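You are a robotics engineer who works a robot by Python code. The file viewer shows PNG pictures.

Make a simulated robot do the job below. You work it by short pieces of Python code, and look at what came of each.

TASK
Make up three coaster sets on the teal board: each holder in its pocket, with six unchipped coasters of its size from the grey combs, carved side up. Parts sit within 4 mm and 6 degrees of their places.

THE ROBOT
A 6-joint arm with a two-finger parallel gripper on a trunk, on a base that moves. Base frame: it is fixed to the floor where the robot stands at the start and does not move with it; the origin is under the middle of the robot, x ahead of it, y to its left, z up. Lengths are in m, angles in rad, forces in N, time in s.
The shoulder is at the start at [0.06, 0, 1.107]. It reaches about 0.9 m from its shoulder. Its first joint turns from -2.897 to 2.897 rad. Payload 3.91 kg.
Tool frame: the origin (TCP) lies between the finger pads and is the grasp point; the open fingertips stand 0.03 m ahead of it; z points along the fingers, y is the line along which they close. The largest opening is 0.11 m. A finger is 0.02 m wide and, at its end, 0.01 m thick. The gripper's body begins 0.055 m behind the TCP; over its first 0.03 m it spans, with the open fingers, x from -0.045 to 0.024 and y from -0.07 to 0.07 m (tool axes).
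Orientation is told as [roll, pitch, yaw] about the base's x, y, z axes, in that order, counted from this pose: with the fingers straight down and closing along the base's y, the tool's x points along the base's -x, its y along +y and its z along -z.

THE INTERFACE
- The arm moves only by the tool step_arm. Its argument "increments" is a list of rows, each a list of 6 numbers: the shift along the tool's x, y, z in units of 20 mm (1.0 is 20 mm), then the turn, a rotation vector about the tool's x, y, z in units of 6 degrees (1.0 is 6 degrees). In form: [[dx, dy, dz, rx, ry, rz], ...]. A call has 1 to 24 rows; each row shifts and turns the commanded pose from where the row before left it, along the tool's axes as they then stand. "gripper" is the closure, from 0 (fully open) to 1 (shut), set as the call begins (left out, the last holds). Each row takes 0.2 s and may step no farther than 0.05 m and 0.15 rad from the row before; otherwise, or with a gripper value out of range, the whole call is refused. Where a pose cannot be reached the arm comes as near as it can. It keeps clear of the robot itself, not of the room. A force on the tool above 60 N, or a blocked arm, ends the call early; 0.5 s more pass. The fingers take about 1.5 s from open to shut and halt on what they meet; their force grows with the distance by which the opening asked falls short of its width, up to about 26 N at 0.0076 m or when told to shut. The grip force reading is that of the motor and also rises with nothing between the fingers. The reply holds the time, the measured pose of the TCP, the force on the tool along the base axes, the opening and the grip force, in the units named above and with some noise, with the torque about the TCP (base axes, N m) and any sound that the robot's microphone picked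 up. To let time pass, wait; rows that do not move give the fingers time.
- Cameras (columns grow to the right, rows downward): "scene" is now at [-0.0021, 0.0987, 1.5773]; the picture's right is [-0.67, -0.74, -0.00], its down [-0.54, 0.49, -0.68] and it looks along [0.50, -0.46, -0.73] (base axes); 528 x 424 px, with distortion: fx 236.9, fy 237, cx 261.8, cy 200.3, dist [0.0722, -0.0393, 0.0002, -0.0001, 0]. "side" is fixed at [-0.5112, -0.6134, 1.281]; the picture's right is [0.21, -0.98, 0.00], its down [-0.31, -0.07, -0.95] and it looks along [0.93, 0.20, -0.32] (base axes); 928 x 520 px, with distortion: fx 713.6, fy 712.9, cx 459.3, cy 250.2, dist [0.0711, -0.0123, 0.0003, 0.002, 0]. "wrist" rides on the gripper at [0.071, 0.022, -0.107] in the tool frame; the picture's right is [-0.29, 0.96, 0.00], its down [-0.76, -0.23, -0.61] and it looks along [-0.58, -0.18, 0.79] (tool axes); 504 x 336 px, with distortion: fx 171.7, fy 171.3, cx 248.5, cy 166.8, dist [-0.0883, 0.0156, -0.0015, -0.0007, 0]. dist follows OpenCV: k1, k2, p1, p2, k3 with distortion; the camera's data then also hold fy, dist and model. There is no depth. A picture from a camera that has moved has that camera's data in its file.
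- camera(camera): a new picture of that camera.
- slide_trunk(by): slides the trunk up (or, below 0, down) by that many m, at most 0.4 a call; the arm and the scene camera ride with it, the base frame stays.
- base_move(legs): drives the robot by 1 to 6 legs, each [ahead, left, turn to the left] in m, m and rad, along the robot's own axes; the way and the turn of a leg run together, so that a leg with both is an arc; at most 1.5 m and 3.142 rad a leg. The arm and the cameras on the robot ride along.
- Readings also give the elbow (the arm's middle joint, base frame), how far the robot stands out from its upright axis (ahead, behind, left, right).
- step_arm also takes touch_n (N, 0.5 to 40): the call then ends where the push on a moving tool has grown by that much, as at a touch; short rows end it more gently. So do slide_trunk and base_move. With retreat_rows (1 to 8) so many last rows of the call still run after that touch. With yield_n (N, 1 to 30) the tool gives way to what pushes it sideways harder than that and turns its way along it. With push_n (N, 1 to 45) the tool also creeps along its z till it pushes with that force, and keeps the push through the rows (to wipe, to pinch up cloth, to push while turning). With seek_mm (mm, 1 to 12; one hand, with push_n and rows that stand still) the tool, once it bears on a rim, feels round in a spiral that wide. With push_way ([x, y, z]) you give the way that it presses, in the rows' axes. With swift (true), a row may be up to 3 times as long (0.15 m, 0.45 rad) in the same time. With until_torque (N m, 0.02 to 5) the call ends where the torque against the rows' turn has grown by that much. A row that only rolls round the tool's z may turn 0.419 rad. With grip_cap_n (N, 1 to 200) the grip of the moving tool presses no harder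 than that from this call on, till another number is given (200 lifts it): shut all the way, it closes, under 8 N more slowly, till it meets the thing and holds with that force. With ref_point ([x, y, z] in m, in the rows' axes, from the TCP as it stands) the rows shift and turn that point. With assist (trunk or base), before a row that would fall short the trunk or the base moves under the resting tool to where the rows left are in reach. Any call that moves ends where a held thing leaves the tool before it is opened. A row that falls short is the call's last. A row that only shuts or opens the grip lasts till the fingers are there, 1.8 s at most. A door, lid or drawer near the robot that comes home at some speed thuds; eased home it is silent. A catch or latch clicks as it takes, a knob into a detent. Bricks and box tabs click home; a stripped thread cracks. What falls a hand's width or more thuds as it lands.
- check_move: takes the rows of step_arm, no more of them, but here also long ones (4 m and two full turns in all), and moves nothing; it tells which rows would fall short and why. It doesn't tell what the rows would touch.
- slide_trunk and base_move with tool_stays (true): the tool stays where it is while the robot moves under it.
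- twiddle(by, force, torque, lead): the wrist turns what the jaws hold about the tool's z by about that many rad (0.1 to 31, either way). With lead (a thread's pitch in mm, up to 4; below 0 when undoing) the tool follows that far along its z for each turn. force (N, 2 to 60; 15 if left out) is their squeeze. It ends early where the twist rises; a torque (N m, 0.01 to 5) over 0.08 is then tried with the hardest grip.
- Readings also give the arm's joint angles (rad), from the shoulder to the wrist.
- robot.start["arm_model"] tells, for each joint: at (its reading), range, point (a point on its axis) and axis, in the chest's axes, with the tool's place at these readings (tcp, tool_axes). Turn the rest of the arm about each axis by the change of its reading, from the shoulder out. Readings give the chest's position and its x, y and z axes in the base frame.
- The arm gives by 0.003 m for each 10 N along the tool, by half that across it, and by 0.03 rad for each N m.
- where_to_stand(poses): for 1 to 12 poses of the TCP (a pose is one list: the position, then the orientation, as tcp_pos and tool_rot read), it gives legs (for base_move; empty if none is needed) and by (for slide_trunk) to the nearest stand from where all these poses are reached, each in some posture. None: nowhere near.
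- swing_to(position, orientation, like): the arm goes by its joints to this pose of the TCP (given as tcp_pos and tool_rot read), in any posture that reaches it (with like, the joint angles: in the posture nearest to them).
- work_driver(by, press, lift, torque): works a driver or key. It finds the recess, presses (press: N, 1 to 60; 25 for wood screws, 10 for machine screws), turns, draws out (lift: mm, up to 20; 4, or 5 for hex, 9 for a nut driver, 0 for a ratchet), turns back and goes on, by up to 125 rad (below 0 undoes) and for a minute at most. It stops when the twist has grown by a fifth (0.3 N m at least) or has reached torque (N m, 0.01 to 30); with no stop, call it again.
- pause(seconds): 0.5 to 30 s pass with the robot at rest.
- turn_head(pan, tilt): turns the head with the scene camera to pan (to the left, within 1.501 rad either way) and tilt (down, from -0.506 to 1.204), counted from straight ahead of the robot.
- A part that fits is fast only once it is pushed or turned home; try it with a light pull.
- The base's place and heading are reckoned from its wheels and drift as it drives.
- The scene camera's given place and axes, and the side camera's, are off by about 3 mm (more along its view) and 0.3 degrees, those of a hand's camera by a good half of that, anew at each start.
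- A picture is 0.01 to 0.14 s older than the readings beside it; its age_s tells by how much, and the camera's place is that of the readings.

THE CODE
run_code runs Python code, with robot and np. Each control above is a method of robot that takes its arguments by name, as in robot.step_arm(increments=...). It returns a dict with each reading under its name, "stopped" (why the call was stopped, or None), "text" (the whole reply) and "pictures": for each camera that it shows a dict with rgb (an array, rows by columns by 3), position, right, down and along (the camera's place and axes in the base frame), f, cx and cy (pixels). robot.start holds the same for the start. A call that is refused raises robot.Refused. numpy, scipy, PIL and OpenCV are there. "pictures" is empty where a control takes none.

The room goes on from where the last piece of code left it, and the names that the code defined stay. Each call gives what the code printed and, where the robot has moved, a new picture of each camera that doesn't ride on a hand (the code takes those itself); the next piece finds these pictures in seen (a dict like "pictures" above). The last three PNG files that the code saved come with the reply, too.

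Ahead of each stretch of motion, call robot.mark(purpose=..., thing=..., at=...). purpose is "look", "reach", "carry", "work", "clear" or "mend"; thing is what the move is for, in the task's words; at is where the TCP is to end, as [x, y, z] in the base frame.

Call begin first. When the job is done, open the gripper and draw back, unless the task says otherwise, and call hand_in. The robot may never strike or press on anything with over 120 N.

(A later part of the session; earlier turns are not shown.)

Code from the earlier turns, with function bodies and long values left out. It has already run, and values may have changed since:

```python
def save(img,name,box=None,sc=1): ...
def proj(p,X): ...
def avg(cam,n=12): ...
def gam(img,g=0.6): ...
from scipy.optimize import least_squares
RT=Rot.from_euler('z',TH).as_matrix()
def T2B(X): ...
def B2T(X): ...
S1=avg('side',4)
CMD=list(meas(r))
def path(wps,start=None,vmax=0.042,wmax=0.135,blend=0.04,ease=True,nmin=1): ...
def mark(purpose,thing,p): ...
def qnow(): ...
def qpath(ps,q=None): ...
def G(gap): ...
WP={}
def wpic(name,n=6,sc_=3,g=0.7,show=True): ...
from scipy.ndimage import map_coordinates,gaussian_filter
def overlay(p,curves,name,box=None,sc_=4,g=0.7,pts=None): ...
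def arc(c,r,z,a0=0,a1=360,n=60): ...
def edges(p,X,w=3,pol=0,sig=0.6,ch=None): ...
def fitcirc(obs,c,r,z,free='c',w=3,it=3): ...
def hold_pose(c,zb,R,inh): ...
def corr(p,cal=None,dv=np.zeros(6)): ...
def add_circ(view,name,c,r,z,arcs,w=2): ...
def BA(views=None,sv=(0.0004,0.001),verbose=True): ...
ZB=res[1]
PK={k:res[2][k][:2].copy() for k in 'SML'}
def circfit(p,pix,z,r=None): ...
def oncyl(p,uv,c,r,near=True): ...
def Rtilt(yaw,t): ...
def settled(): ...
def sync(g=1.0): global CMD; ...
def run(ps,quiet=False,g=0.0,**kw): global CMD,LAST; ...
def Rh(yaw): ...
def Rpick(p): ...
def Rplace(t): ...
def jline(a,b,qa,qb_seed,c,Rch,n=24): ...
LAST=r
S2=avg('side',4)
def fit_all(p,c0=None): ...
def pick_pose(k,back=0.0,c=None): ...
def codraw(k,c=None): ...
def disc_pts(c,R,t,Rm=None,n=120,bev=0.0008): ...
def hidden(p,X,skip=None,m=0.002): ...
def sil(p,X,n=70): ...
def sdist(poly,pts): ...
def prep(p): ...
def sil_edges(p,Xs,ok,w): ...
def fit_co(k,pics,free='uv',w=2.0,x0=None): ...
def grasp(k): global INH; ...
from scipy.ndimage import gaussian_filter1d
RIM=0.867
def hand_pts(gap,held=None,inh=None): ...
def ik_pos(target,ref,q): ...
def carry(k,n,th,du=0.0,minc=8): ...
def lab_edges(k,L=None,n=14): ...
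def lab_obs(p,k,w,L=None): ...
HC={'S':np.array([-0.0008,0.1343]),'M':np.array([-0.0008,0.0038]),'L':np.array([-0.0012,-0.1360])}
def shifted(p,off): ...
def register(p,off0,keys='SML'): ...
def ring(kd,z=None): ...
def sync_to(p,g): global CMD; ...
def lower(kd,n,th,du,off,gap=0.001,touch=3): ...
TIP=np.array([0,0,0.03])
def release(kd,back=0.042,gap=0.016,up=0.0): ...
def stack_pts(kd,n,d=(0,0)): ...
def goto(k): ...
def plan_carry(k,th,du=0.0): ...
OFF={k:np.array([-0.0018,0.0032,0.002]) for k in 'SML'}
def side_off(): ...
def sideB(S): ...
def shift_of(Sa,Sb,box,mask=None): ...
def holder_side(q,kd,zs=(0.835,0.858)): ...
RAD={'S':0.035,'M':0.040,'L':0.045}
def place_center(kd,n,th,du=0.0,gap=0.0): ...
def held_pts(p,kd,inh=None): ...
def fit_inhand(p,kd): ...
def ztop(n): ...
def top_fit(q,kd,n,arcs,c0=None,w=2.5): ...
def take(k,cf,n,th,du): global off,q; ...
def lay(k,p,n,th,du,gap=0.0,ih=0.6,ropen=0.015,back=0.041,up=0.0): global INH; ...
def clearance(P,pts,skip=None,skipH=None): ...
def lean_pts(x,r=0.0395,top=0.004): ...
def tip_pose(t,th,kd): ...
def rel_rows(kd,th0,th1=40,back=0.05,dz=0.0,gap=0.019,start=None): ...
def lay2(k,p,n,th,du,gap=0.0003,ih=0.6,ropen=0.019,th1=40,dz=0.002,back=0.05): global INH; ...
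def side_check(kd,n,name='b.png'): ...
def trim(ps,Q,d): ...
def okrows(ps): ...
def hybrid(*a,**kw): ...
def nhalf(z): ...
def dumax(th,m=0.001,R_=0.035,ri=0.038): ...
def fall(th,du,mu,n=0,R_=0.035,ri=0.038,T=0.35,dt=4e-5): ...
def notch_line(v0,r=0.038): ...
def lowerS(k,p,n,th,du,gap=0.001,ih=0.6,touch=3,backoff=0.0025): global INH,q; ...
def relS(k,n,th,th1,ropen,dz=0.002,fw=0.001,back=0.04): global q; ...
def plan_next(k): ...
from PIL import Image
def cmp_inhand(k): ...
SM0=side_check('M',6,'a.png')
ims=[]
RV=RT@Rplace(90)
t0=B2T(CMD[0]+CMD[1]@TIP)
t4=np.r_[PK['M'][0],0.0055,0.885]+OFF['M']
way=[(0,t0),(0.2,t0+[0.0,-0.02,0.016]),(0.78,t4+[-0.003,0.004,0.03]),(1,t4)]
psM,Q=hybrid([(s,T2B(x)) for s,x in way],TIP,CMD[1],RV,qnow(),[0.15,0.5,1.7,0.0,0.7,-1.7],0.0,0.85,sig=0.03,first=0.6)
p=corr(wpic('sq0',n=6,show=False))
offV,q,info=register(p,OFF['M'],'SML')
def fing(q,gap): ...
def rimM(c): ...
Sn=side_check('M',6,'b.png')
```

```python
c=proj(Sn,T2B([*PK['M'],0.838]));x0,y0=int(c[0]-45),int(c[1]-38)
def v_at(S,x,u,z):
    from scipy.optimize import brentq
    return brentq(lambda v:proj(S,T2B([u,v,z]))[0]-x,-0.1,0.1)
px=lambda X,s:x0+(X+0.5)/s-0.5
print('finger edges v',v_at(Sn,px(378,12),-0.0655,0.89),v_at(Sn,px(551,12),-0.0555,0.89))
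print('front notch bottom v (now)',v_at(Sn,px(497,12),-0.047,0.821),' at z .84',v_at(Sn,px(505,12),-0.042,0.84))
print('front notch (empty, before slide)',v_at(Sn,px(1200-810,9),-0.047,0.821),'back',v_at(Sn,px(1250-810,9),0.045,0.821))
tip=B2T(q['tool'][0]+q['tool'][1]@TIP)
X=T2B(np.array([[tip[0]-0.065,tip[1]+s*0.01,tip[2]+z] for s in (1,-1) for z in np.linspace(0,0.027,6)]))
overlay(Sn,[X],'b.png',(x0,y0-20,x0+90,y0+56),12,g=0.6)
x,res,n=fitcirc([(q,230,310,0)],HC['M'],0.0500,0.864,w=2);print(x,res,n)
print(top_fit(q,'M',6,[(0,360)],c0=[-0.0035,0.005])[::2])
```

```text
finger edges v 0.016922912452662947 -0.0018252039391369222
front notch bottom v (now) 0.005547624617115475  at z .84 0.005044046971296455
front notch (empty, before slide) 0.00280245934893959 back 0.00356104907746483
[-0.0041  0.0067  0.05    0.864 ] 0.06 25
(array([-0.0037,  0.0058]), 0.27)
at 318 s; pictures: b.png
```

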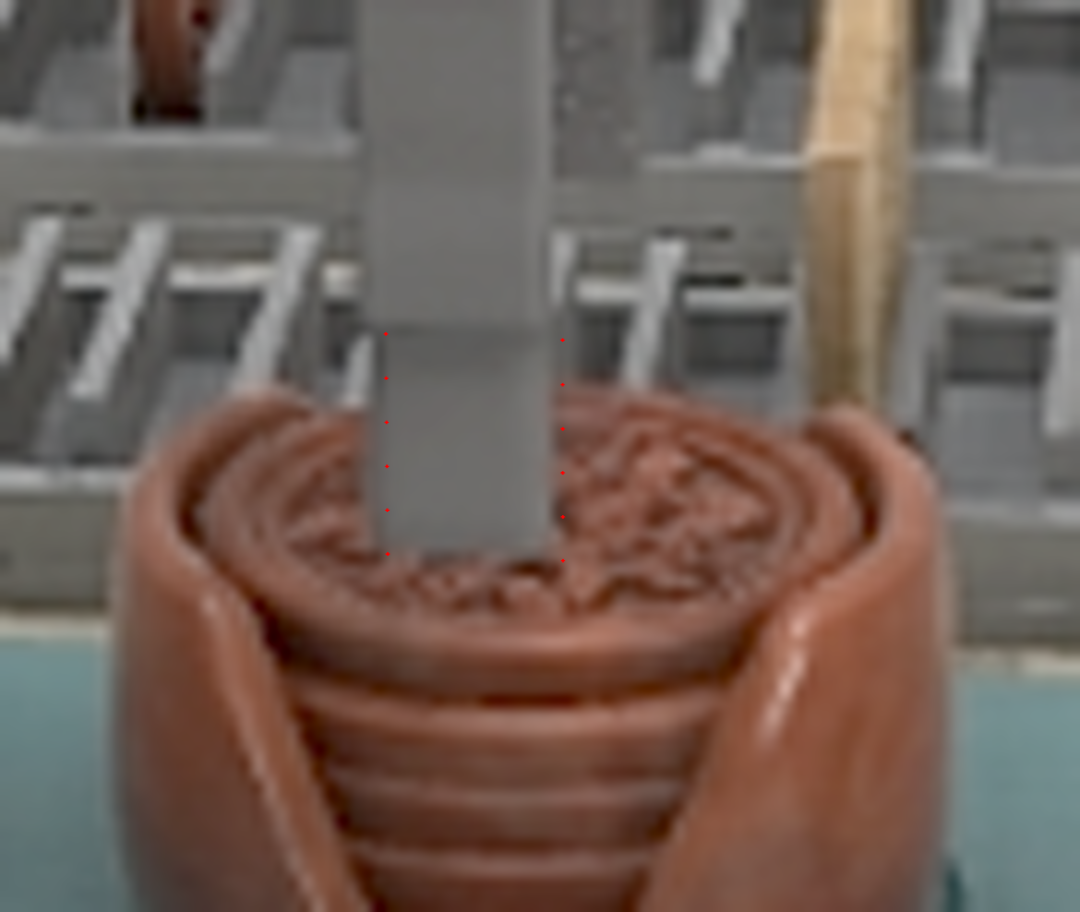

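```python
p0=CMD[0].copy();tip0=B2T(q['tool'][0]+q['tool'][1]@TIP)
def vpose(t): return (p0+RT@(np.array(t)-tip0),CMD[1])
g=vpose([-0.0025,0.0052,0.8158]);mark('mend','medium holder',g[0])
r=run(path([vpose([-0.0025,0.0052,0.865]),g],vmax=0.02,blend=0.012))
r=run([tuple(CMD)],gripper=1.0,grip_cap_n=8)
p=corr(wpic('sq1',n=6,show=False));o2,q1,info=register(p,offV,'M');print(o2*1000,info,'tip',B2T(q1['tool'][0]+q1['tool'][1]@TIP))
overlay(q1,[T2B(arc(PK['M'],0.0395,ztop(6)-.0006,n=70)),rimM(PK['M']),T2B(np.concatenate(lab_edges('M'))),fing(q1,LAST['finger_gap'])],'a.png',(110,20,400,240),5,g=0.6)
SM1=side_check('M',6,'b.png')
```

```text
t 319.3 T [-0.0027  0.0087  0.8473] err [ 1.  -0.3  0.5] [-0.21  0.01 -0.01] F [0.1, 0.0, 0.6] gap 0.1101 0.0 q [ 0.13  0.81  1.51 -0.    0.83 -1.82]
t 320.4 T [-0.0029  0.0075  0.8486] err [ 0.7 -1.4  1.8] [-0.32 -0.21 -0.12] F [-0.2, -1.3, 1.5] gap 0.0986 7.1 q [ 0.13  0.8   1.51 -0.    0.82 -1.82]
  >> ['mean force: [-0.31, 0.04, 0.29]']
[-2.9858  3.1659  0.4319] ([('M', 0, 12), ('M', 1, 7), ('M', 2, 6)], 0.12) tip [-0.0006  0.0047  0.8179]
at 320 s; pictures: scene, side, a.png, b.png
```

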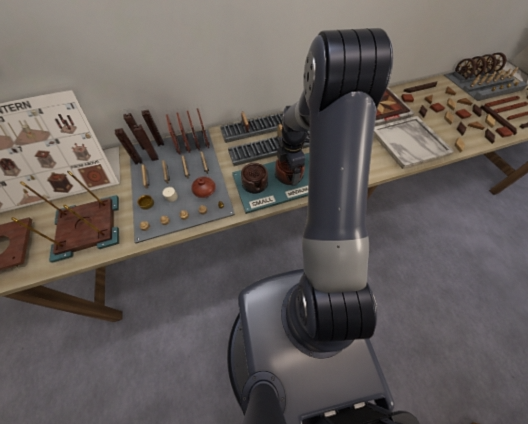

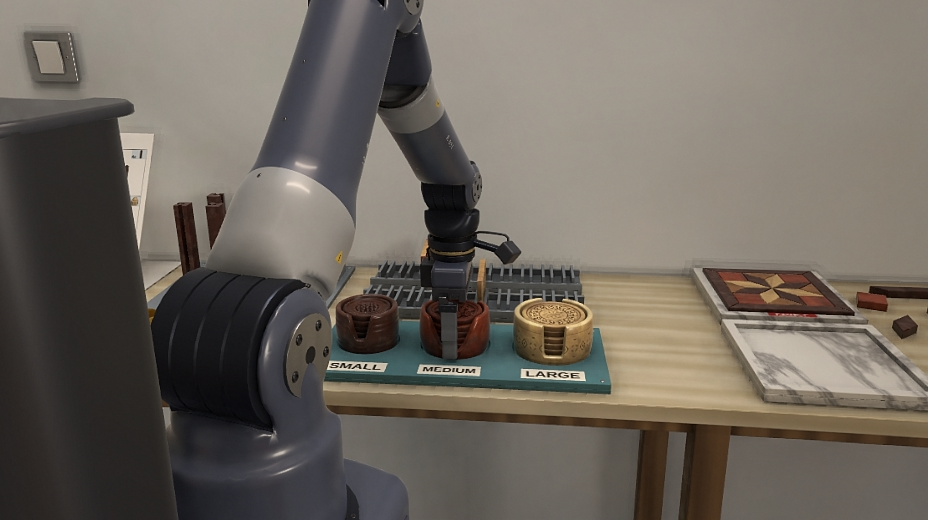

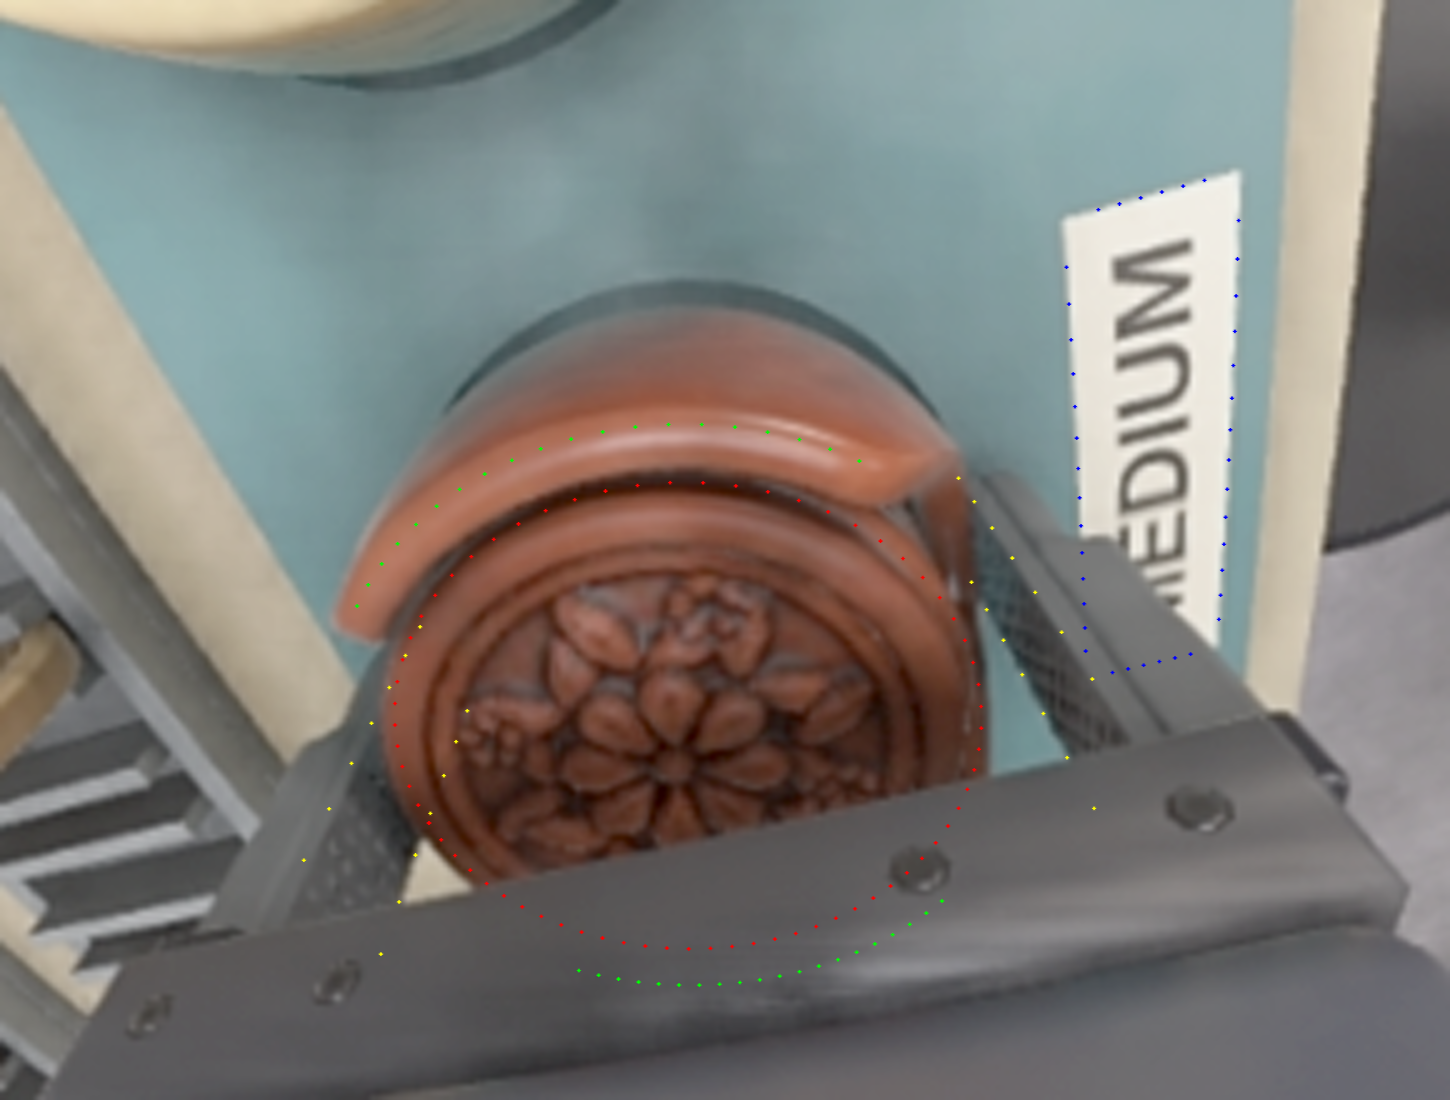

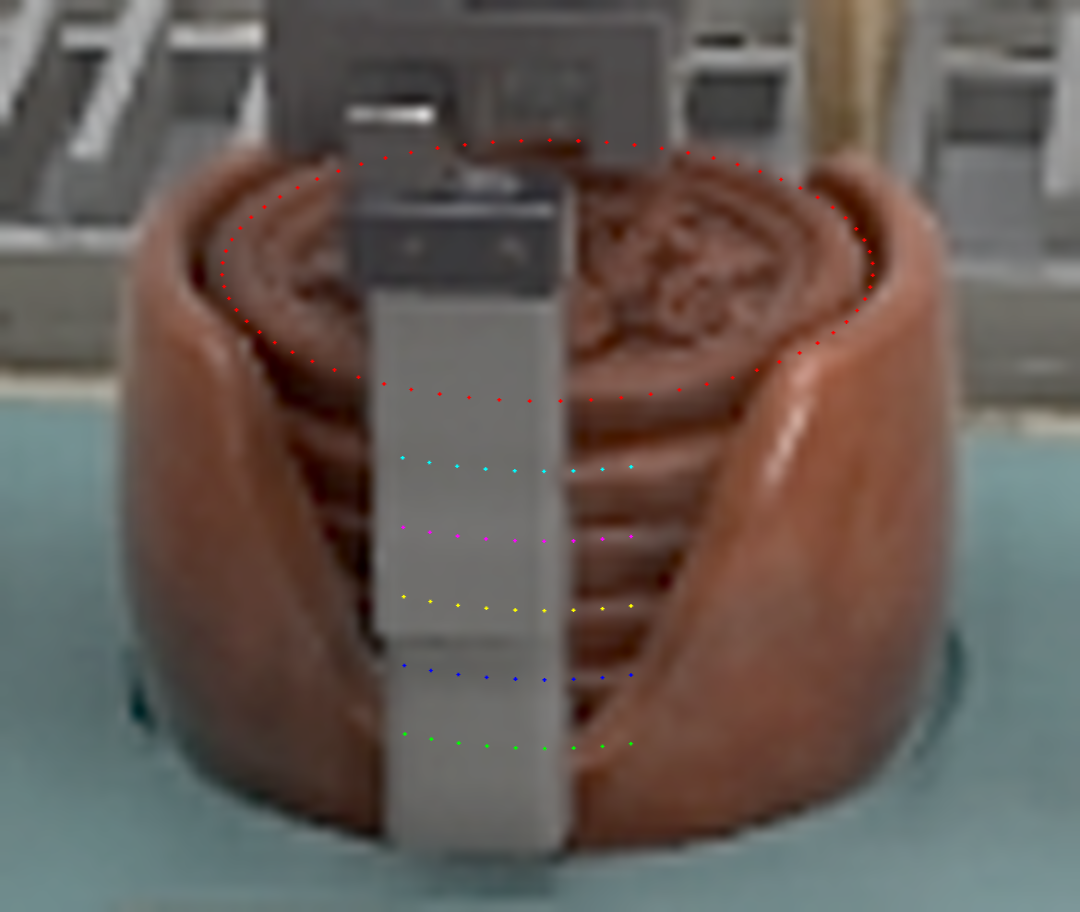

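```python
def holder_fit(S,kd,c0,arcs,r,z):
    return fitcirc([(S,a,b,0) for a,b in arcs],c0,r,z,w=2)
SS=dict(SM0);SS['rgb']=S2['rgb']
J=np.array([proj(Sn,T2B([PK['M'][0]+a,PK['M'][1]+b,0.85]))-proj(Sn,T2B([*PK['M'],0.85])) for a,b in ((.001,0),(0,.001))]).T
def redness(S): 
    a=S['rgb'].astype(float);return (a[...,0]-a[...,1])/(a.sum(2)+30)
def outline(S):
    A=redness(S);cx,cy=proj(Sn,T2B([*PK['M'],0.835]));o=[]
    for ang in np.r_[np.arange(-44,76,3),np.arange(112,226,3)]:
        d=np.array([np.cos(np.radians(ang)),np.sin(np.radians(ang))]);t=np.arange(22,45,0.05)
        pr=map_coordinates(gaussian_filter1d(gaussian_filter1d(A,0.5,0),0.5,1),[cy+t*d[1],cx+t*d[0]],order=1)
        i=np.where(pr>0.05)[0];o.append((ang,t[i[-1]] if len(i) else np.nan))
    return np.array(o)
o_ref=outline(SS)
def hshift(S):
    o=outline(S);d=o[:,1]-o_ref[:,1];a=np.radians(o[:,0]);ok=np.isfinite(d)&(abs(d)<3)
    cxy=np.c_[np.cos(a),np.sin(a)];P=cxy*o_ref[:,1:2];T=np.gradient(P,axis=0);N=np.c_[T[:,1],-T[:,0]];N/=np.linalg.norm(N,axis=1)[:,None]
    ok&=np.isfinite(N).all(1)&(abs(np.gradient(o[:,0]))<4)
    s=least_squares(lambda x:(N[ok]@(J@x[:2])+x[2]-d[ok]*(N[ok]*cxy[ok]).sum(1)),[0,0,0],loss='soft_l1',f_scale=0.15);return np.round(s.x,2),ok.sum()
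print('before',hshift(SM0),hshift(Sn),'now',hshift(SM1))
print('wrist: top',top_fit(q1,'M',6,[(190,370)],c0=[-0.0005,0.005])[::2])
print('wrist: pocket',fitcirc([(q1,235,320,0)],PK['M'],0.052,ZB,free='cr',w=2))
print('wrist: inner rim',fitcirc([(q1,235,305,0)],[-0.0005,0.005],0.043,RIM-0.0015,w=2))
```

```text
before (array([-1.27,  1.48, -0.11]), np.int64(75)) (array([-2.05,  1.76,  0.08]), np.int64(76)) now (array([-0.74,  1.03, -0.19]), np.int64(76))
wrist: top (array([0.0013, 0.0049]), 0.2)
wrist: pocket (array([-0.0007,  0.0041,  0.052 ,  0.8113]), 0.06, 28)
wrist: inner rim (array([-0.0001,  0.0053,  0.043 ,  0.8655]), 0.16, 23)
at 320 s; pictures: none, as the robot has not moved
```

```python
g1=(CMD[0]+RT@np.array([0,-0.001,0]),CMD[1]);g2=(g1[0]+RT@np.array([0,-0.0003,0.009]),CMD[1])
mark('mend','medium holder',g1[0]);run([g1])
mark('mend','medium coasters',g2[0]);run([g1,((g1[0]+g2[0])/2,g1[1]),g2],gripper=G(0.105))
r=run([tuple(CMD)],gripper=1.0,grip_cap_n=10)
p=corr(wpic('sq2',n=6,show=False));o2,q2,info=register(p,offV,'M');print(o2*1000,info,'tip',B2T(q2['tool'][0]+q2['tool'][1]@TIP))
overlay(q2,[T2B(arc(PK['M'],0.0395,ztop(6)-.0006,n=70)),rimM(PK['M']),T2B(np.concatenate(lab_edges('M')))],'a.png',(110,20,400,240),5,g=0.6)
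SM2=side_check('M',6,'b.png');print(hshift(SM2))
print('wrist: top',top_fit(q2,'M',6,[(190,370)],c0=[-0.0005,0.0045])[::2])
print('wrist: inner rim',fitcirc([(q2,235,305,0)],[-0.0005,0.0045],0.043,RIM-0.0015,w=2))
```

```text
t 320.7 T [-0.003   0.0076  0.8486] err [ 0.7 -0.4  1.8] [-0.31 -0.25 -0.09] F [1.0, 1.4, 2.1] gap 0.0986 6.8 q [ 0.13  0.8   1.51 -0.    0.82 -1.82]
t 322.0 T [-0.0028  0.0069  0.8563] err [ 0.9 -0.7  0.4] [-0.25 -0.2  -0.26] F [0.1, 0.1, 0.1] gap 0.1053 0.0 q [ 0.14  0.79  1.51 -0.    0.84 -1.82]
t 324.0 T [-0.0012  0.0078  0.8555] err [ 2.4  0.2 -0.3] [ 0.03  0.06 -0.16] F [-1.4, -0.2, 1.6] gap 0.0802 10.5 q [ 0.14  0.79  1.5   0.    0.85 -1.83]
  >> ['mean force: [-0.01, 0.1, 0.47]']
[-3.238   3.0945  0.4149] ([('M', 0, 14), ('M', 1, 9), ('M', 2, 6)], 0.09) tip [-0.0009  0.0037  0.8256]
(array([-0.76,  1.09, -0.17]), np.int64(76))
wrist: top (array([-0.0008,  0.0045]), 0.21)
wrist: inner rim (array([-0.0006,  0.0052,  0.043 ,  0.8655]), 0.08, 23)
at 324 s; pictures: scene, side, a.png, b.png
```

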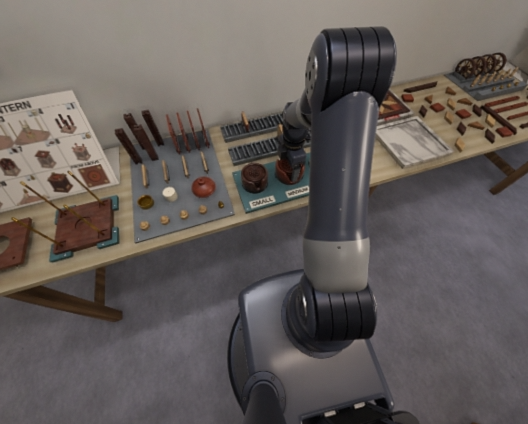

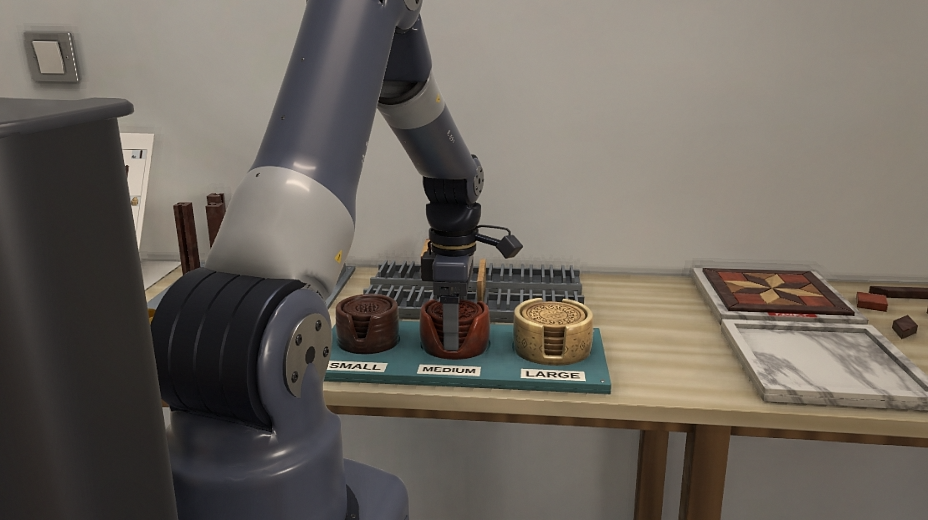

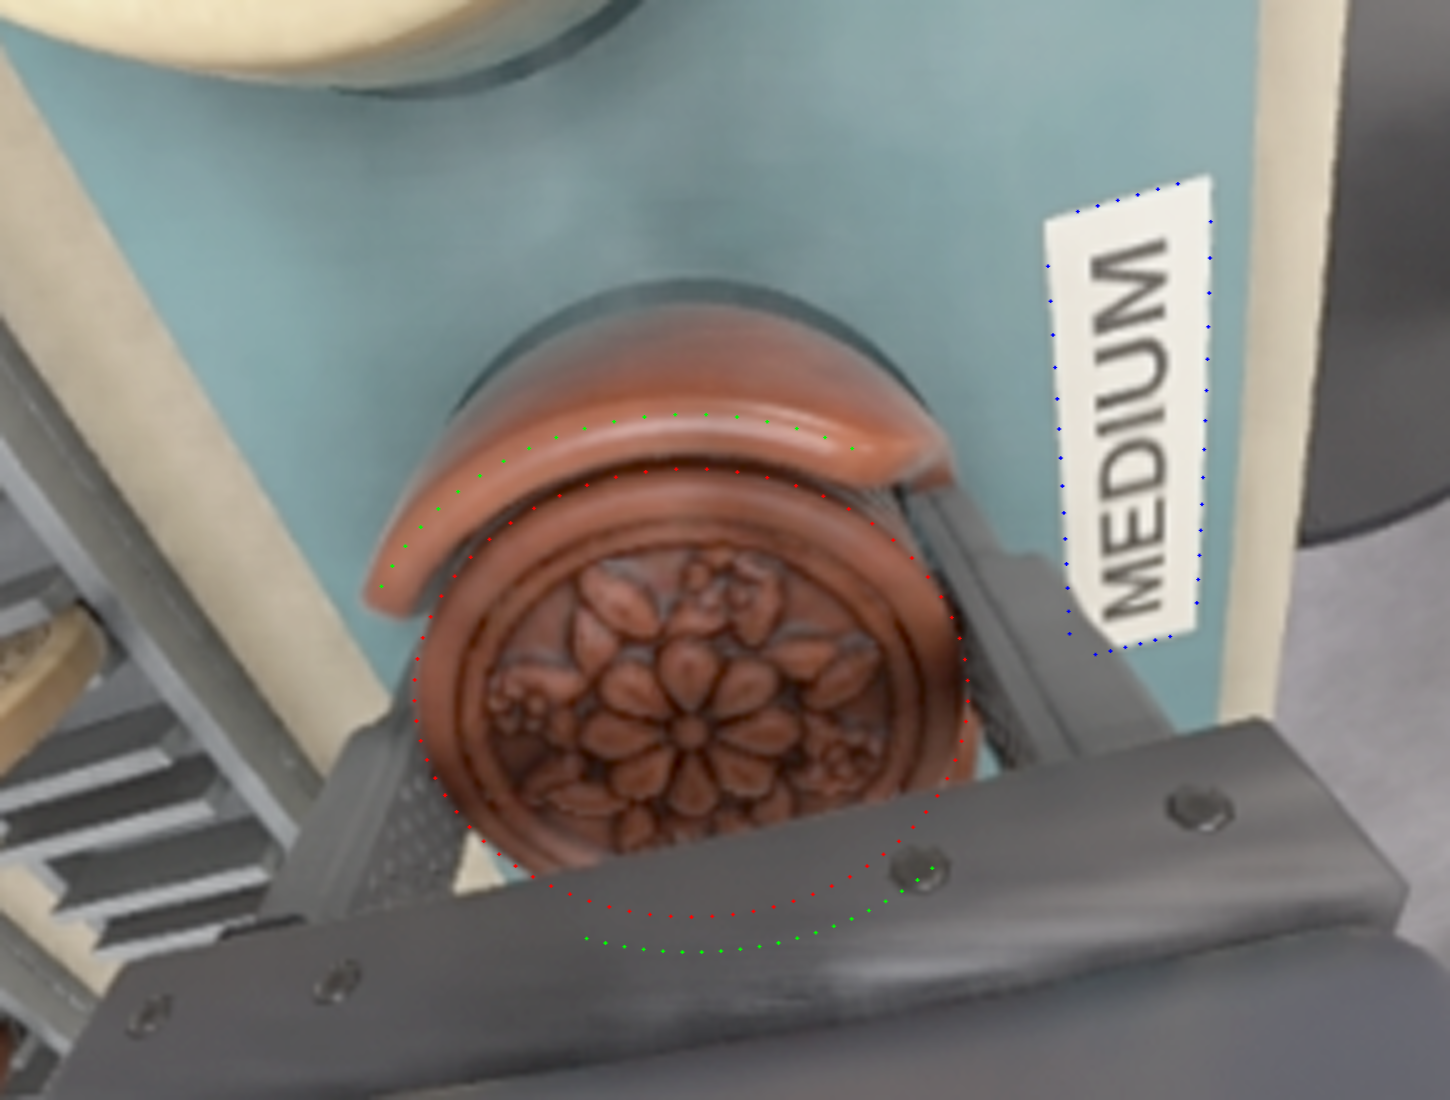

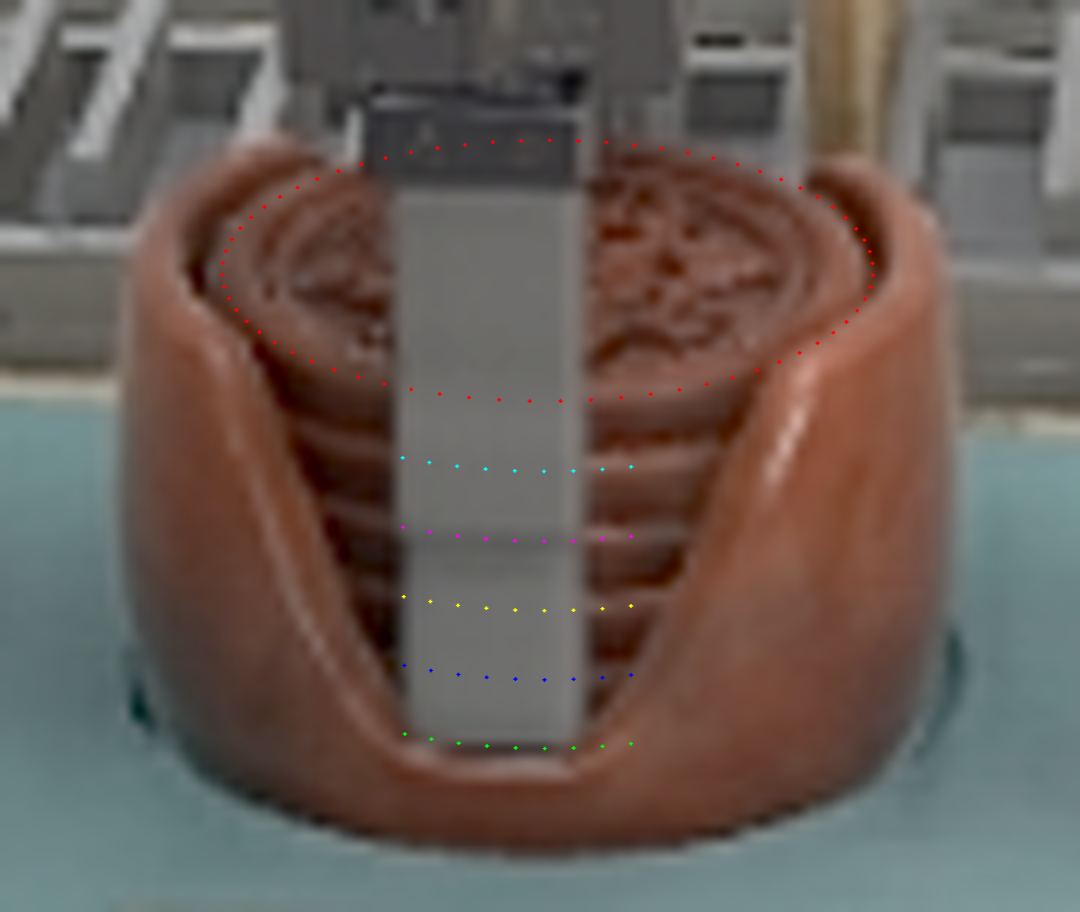

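```python
a=(CMD[0]+[0,0,0.07],CMD[1]);b=(CMD[0]+RT@np.array([-0.06,0,0.16]),CMD[1])
ps=path([a,b],vmax=0.035,blend=0.02);assert okrows(ps)
mark('clear','medium coasters',b[0])
run([tuple(CMD)],gripper=0.0);run(ps)
ims=[]
SF=sideB(avg('side',12))
for kd in 'SML':
    c=proj(SF,T2B([*PK[kd],0.838]));x0,y0=int(c[0]-45),int(c[1]-38)
    overlay(SF,[T2B(arc(PK[kd],RAD[kd]-.0005,ztop(6)-.0006,n=70))]+[T2B(arc(PK[kd],RAD[kd]-.0005,ztop(m)-.0006,160,200,n=9)) for m in range(1,6)],'b.png',(x0,y0,x0+90,y0+76),7,g=0.55);ims.append(np.array(Image.open('b.png')))
Image.fromarray(np.concatenate(ims,1)).save('b.png')
pF=corr(wpic('final',n=8,show=False));oF,qF,info=register(pF,offV,'SML');print(oF*1000,info)
overlay(qF,[T2B(arc(PK[kd],RAD[kd]-.0005,ztop(6)-.0006,n=50)) for kd in 'SML'],'a.png',(120,0,340,220),6,g=0.6)
for kd in 'SML':
    try:
        x,e,res=top_fit(qF,kd,6,[(0,360)],c0=HC[kd] if kd!='M' else PK[kd]);print(kd,'top coaster vs pocket mm',np.round((x-PK[kd])*1000,1),len(e),res)
    except Exception as ex: print(kd,ex)
save(gam(SF['rgb'],0.6),'c.png',(320,225,625,400),5)
```

```text
t 324.7 T [-0.0028  0.0068  0.856 ] err [ 0.9 -0.8  0.2] [-0.03 -0.11 -0.12] F [-0.2, -0.2, -0.7] gap 0.1099 0.0 q [ 0.14  0.79  1.51  0.    0.84 -1.83]
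  >> ['mean force: [0.0, -0.1, 0.55]']
t 326.4 T [-0.0647  0.0082  1.0158] err [-1.1  0.6 -0. ] [-0.01 -0.23 -0.2 ] F [-0.4, 0.6, -0.4] gap 0.1099 0.1 q [ 0.18  0.39  1.57  0.    1.18 -1.87]
[-2.5461  2.5421  0.3767] ([('S', 0, 14), ('S', 1, 14), ('S', 2, 6), ('S', 3, 6), ('M', 0, 14), ('M', 1, 14), ('M', 2, 6), ('M', 3, 6), ('L', 0, 2), ('L', 1, 4), ('L', 3, 6)], 0.07)
S top coaster vs pocket mm [ 0.4 -2. ] 94 0.31
M top coaster vs pocket mm [ 0.6 -2. ] 86 0.45
L top coaster vs pocket mm [-0.9 -1.4] 86 0.2
at 326 s; pictures: scene, side, b.png, a.png, c.png
```

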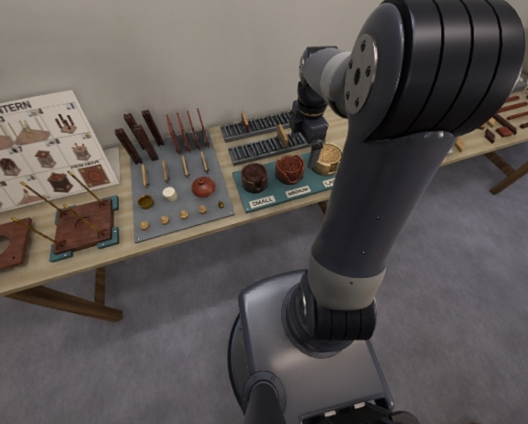

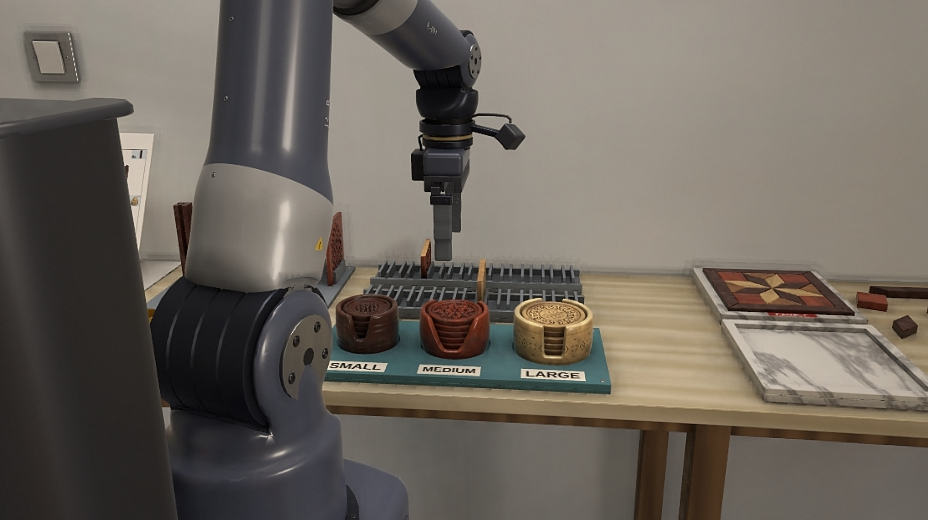

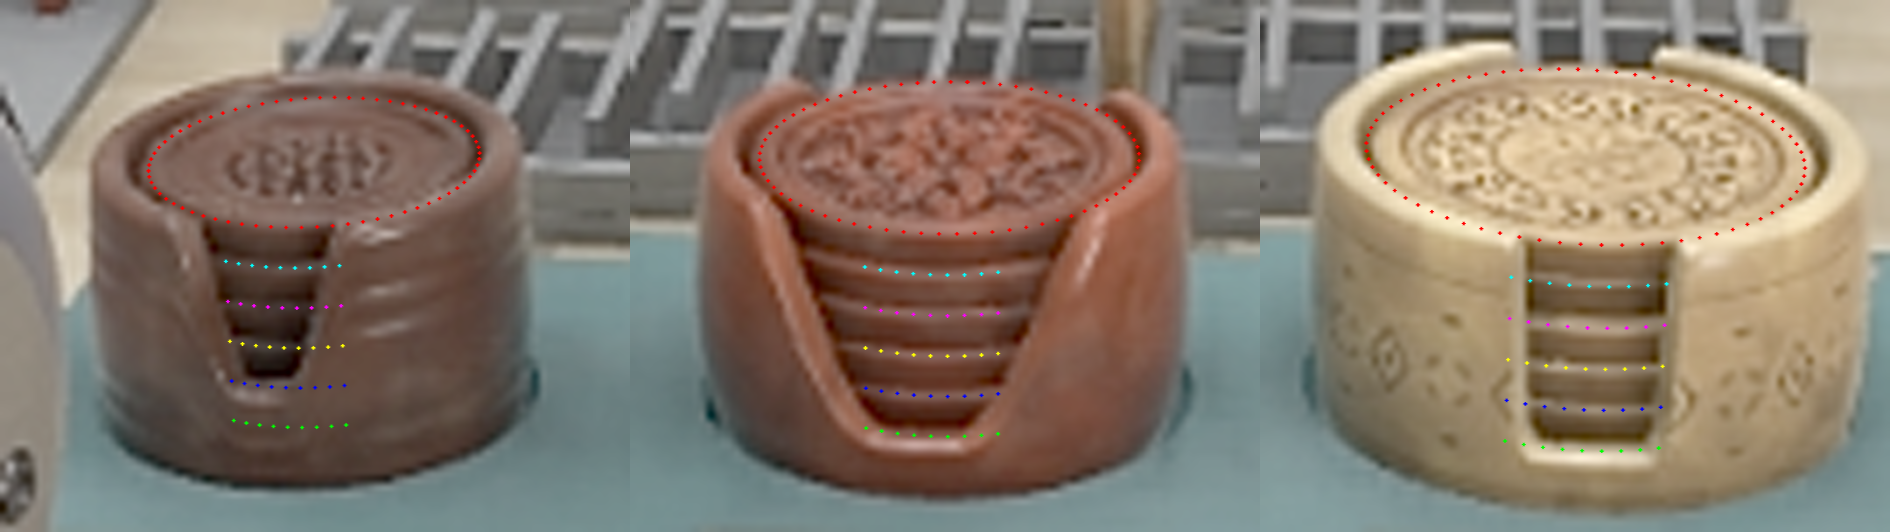

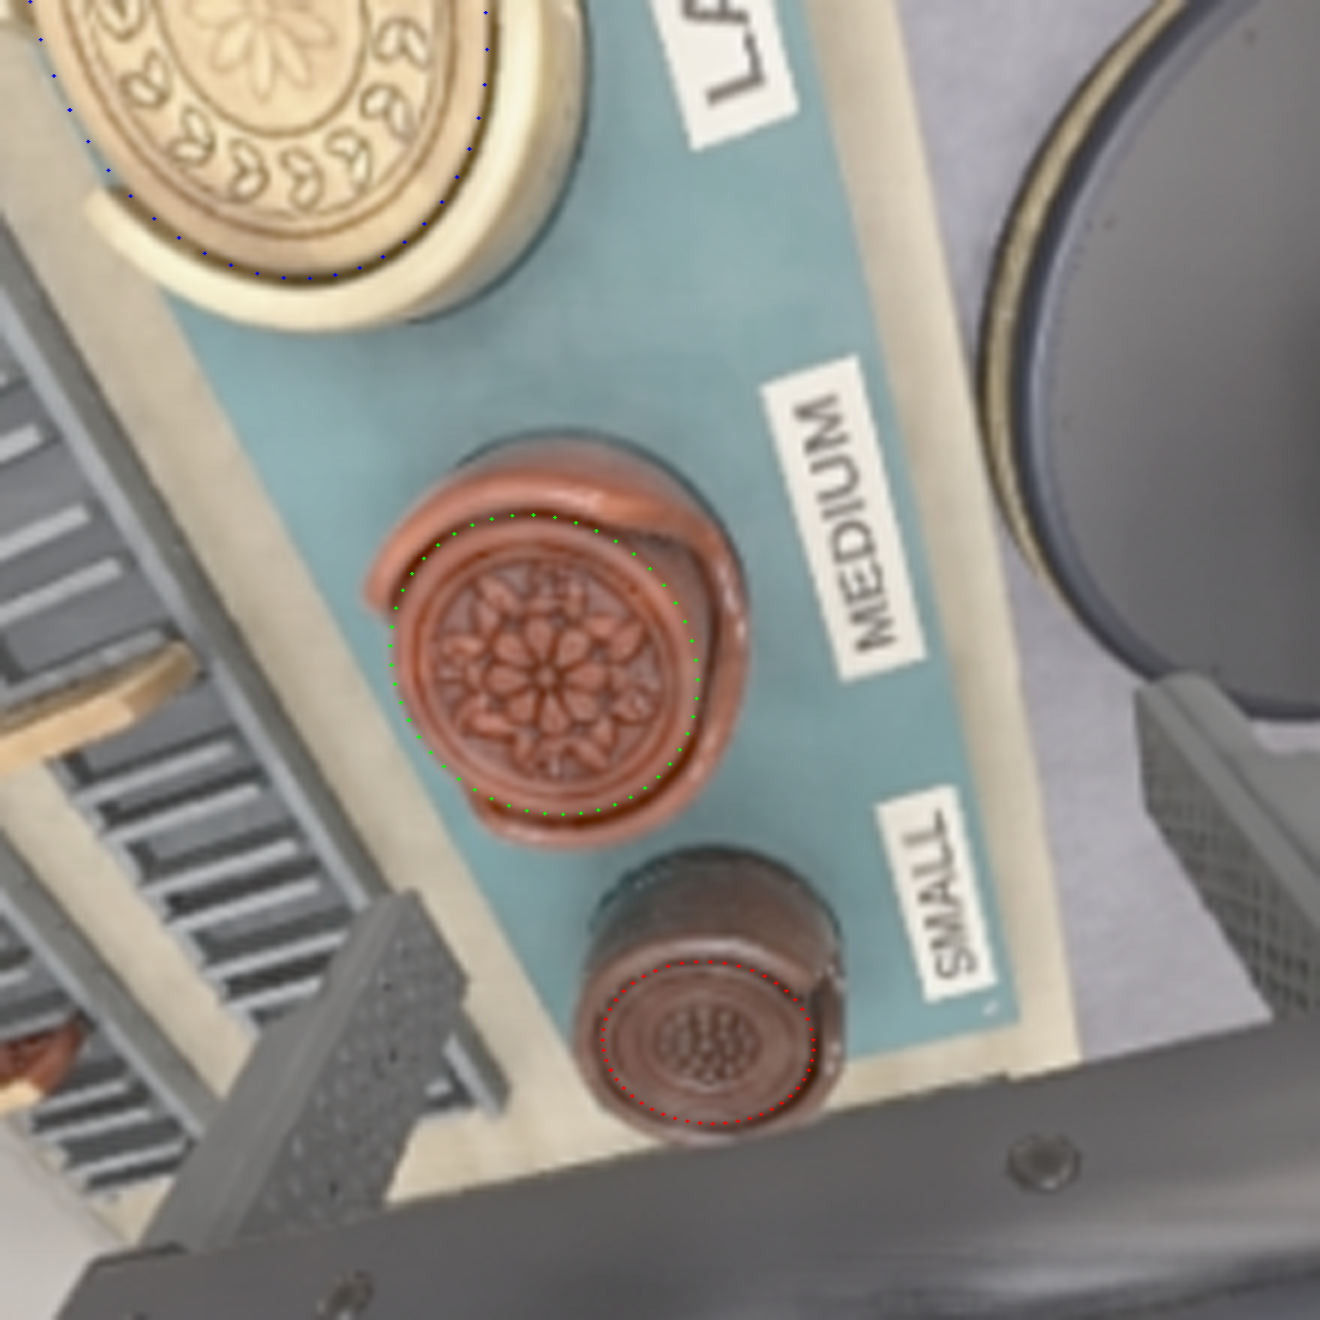

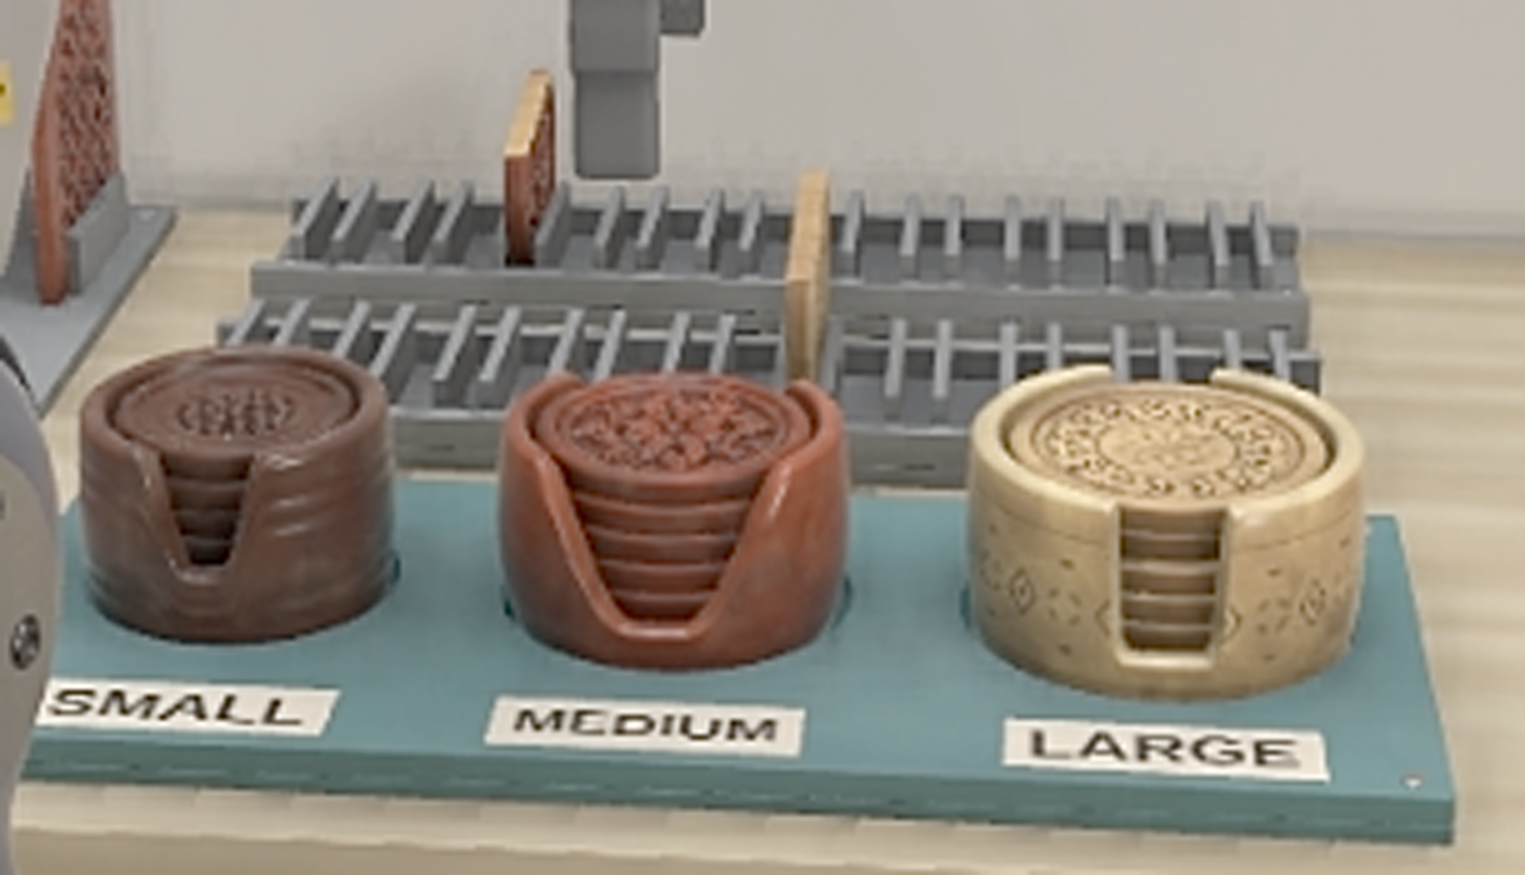

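```python
A=robot.start['pictures']['side']['rgb'];B=SF['rgb']
Image.fromarray(np.concatenate([gam(np.asarray(A),0.7)[170:450,140:928],gam(np.asarray(B),0.7)[170:450,140:928]],0).astype(np.uint8)).resize((1576,1120),Image.LANCZOS).save('a.png')
C=avg('scene',4);save(gam(C['rgb'],0.7),'b.png',(0,60,400,280),4)
```

```text
at 326 s; pictures: a.png, b.png
```

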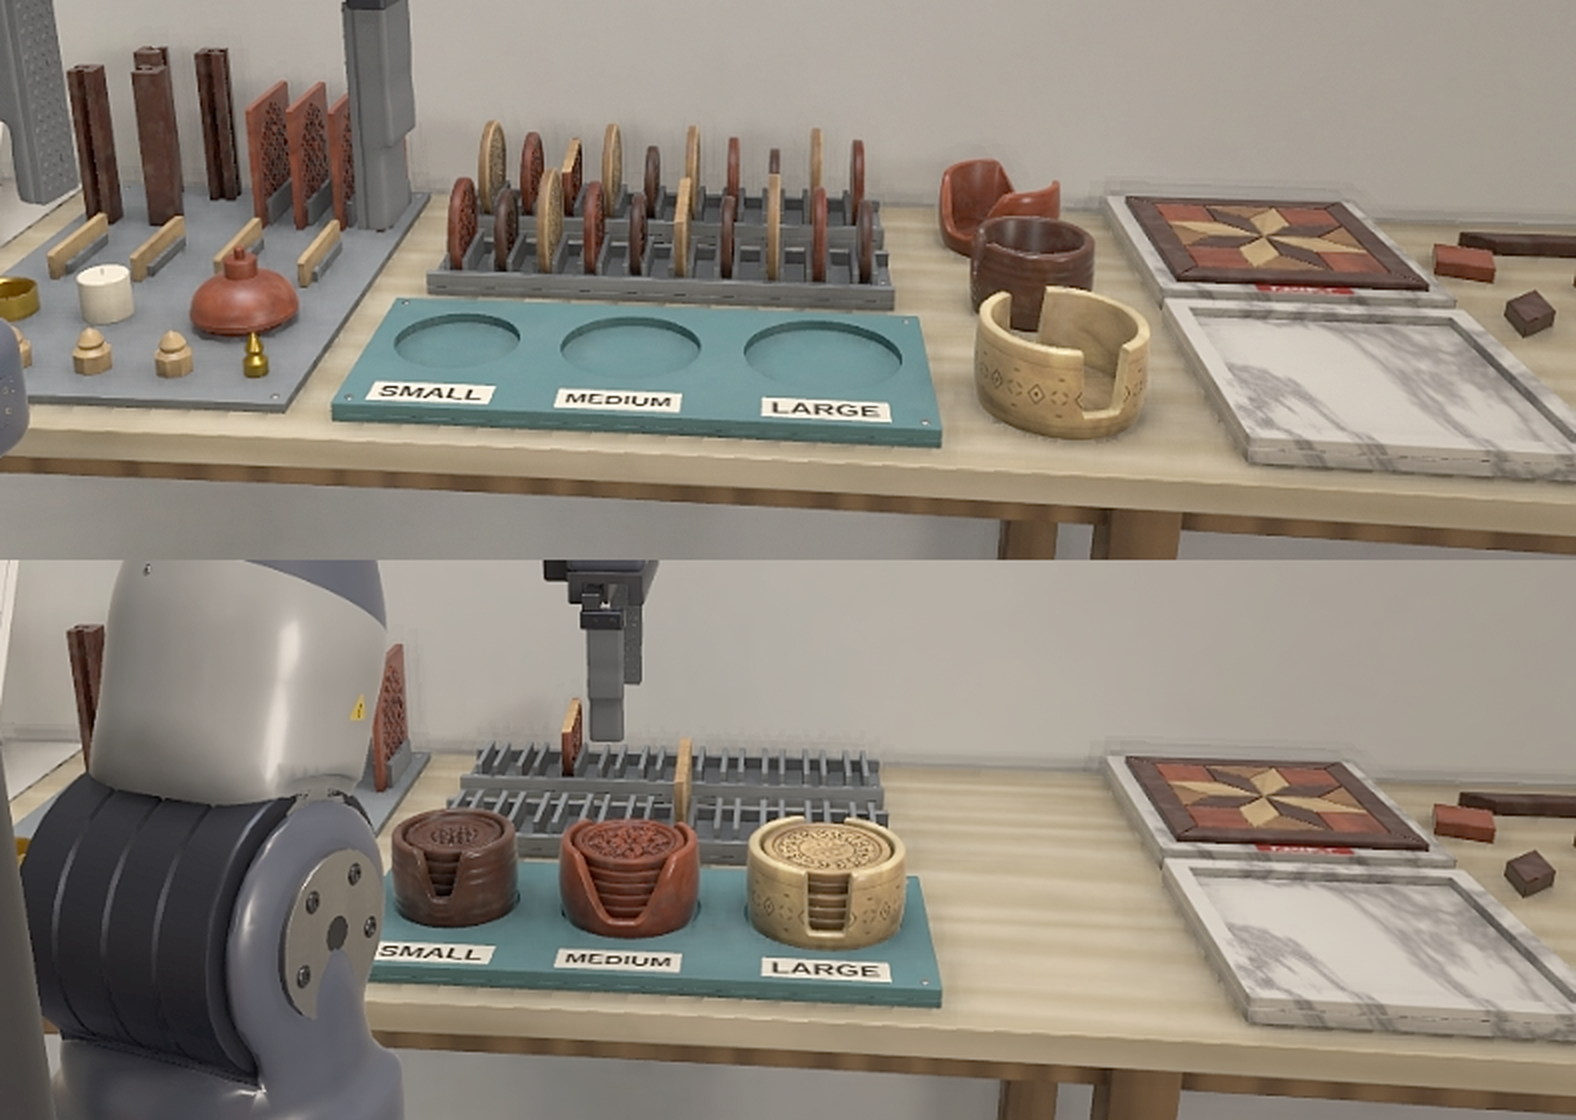

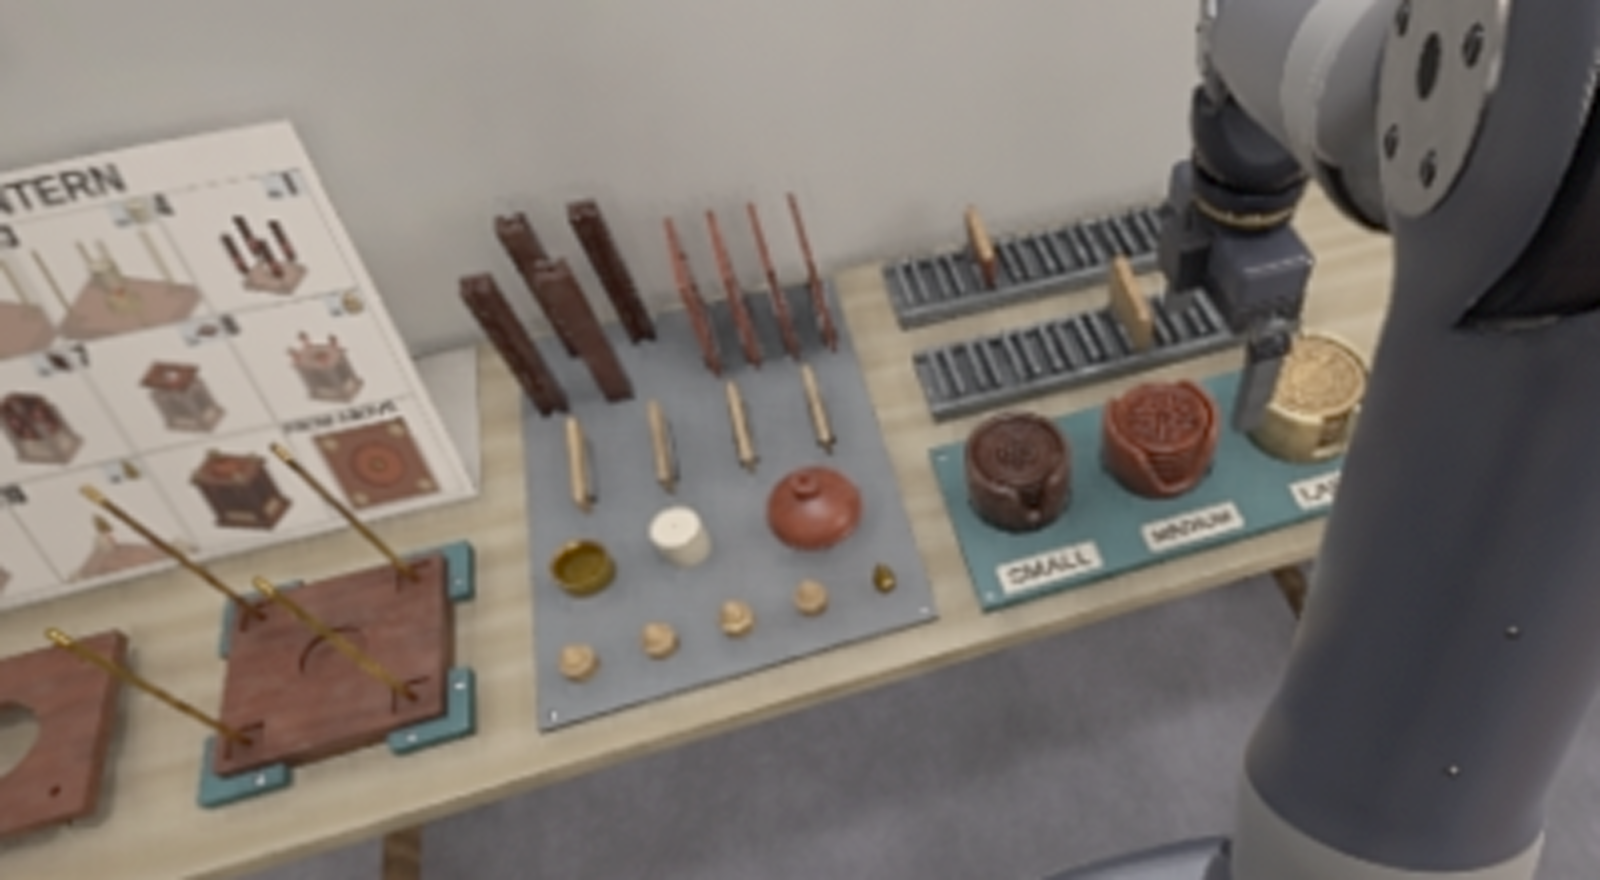

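Request:
hand_in()

```text
Handed in.
```

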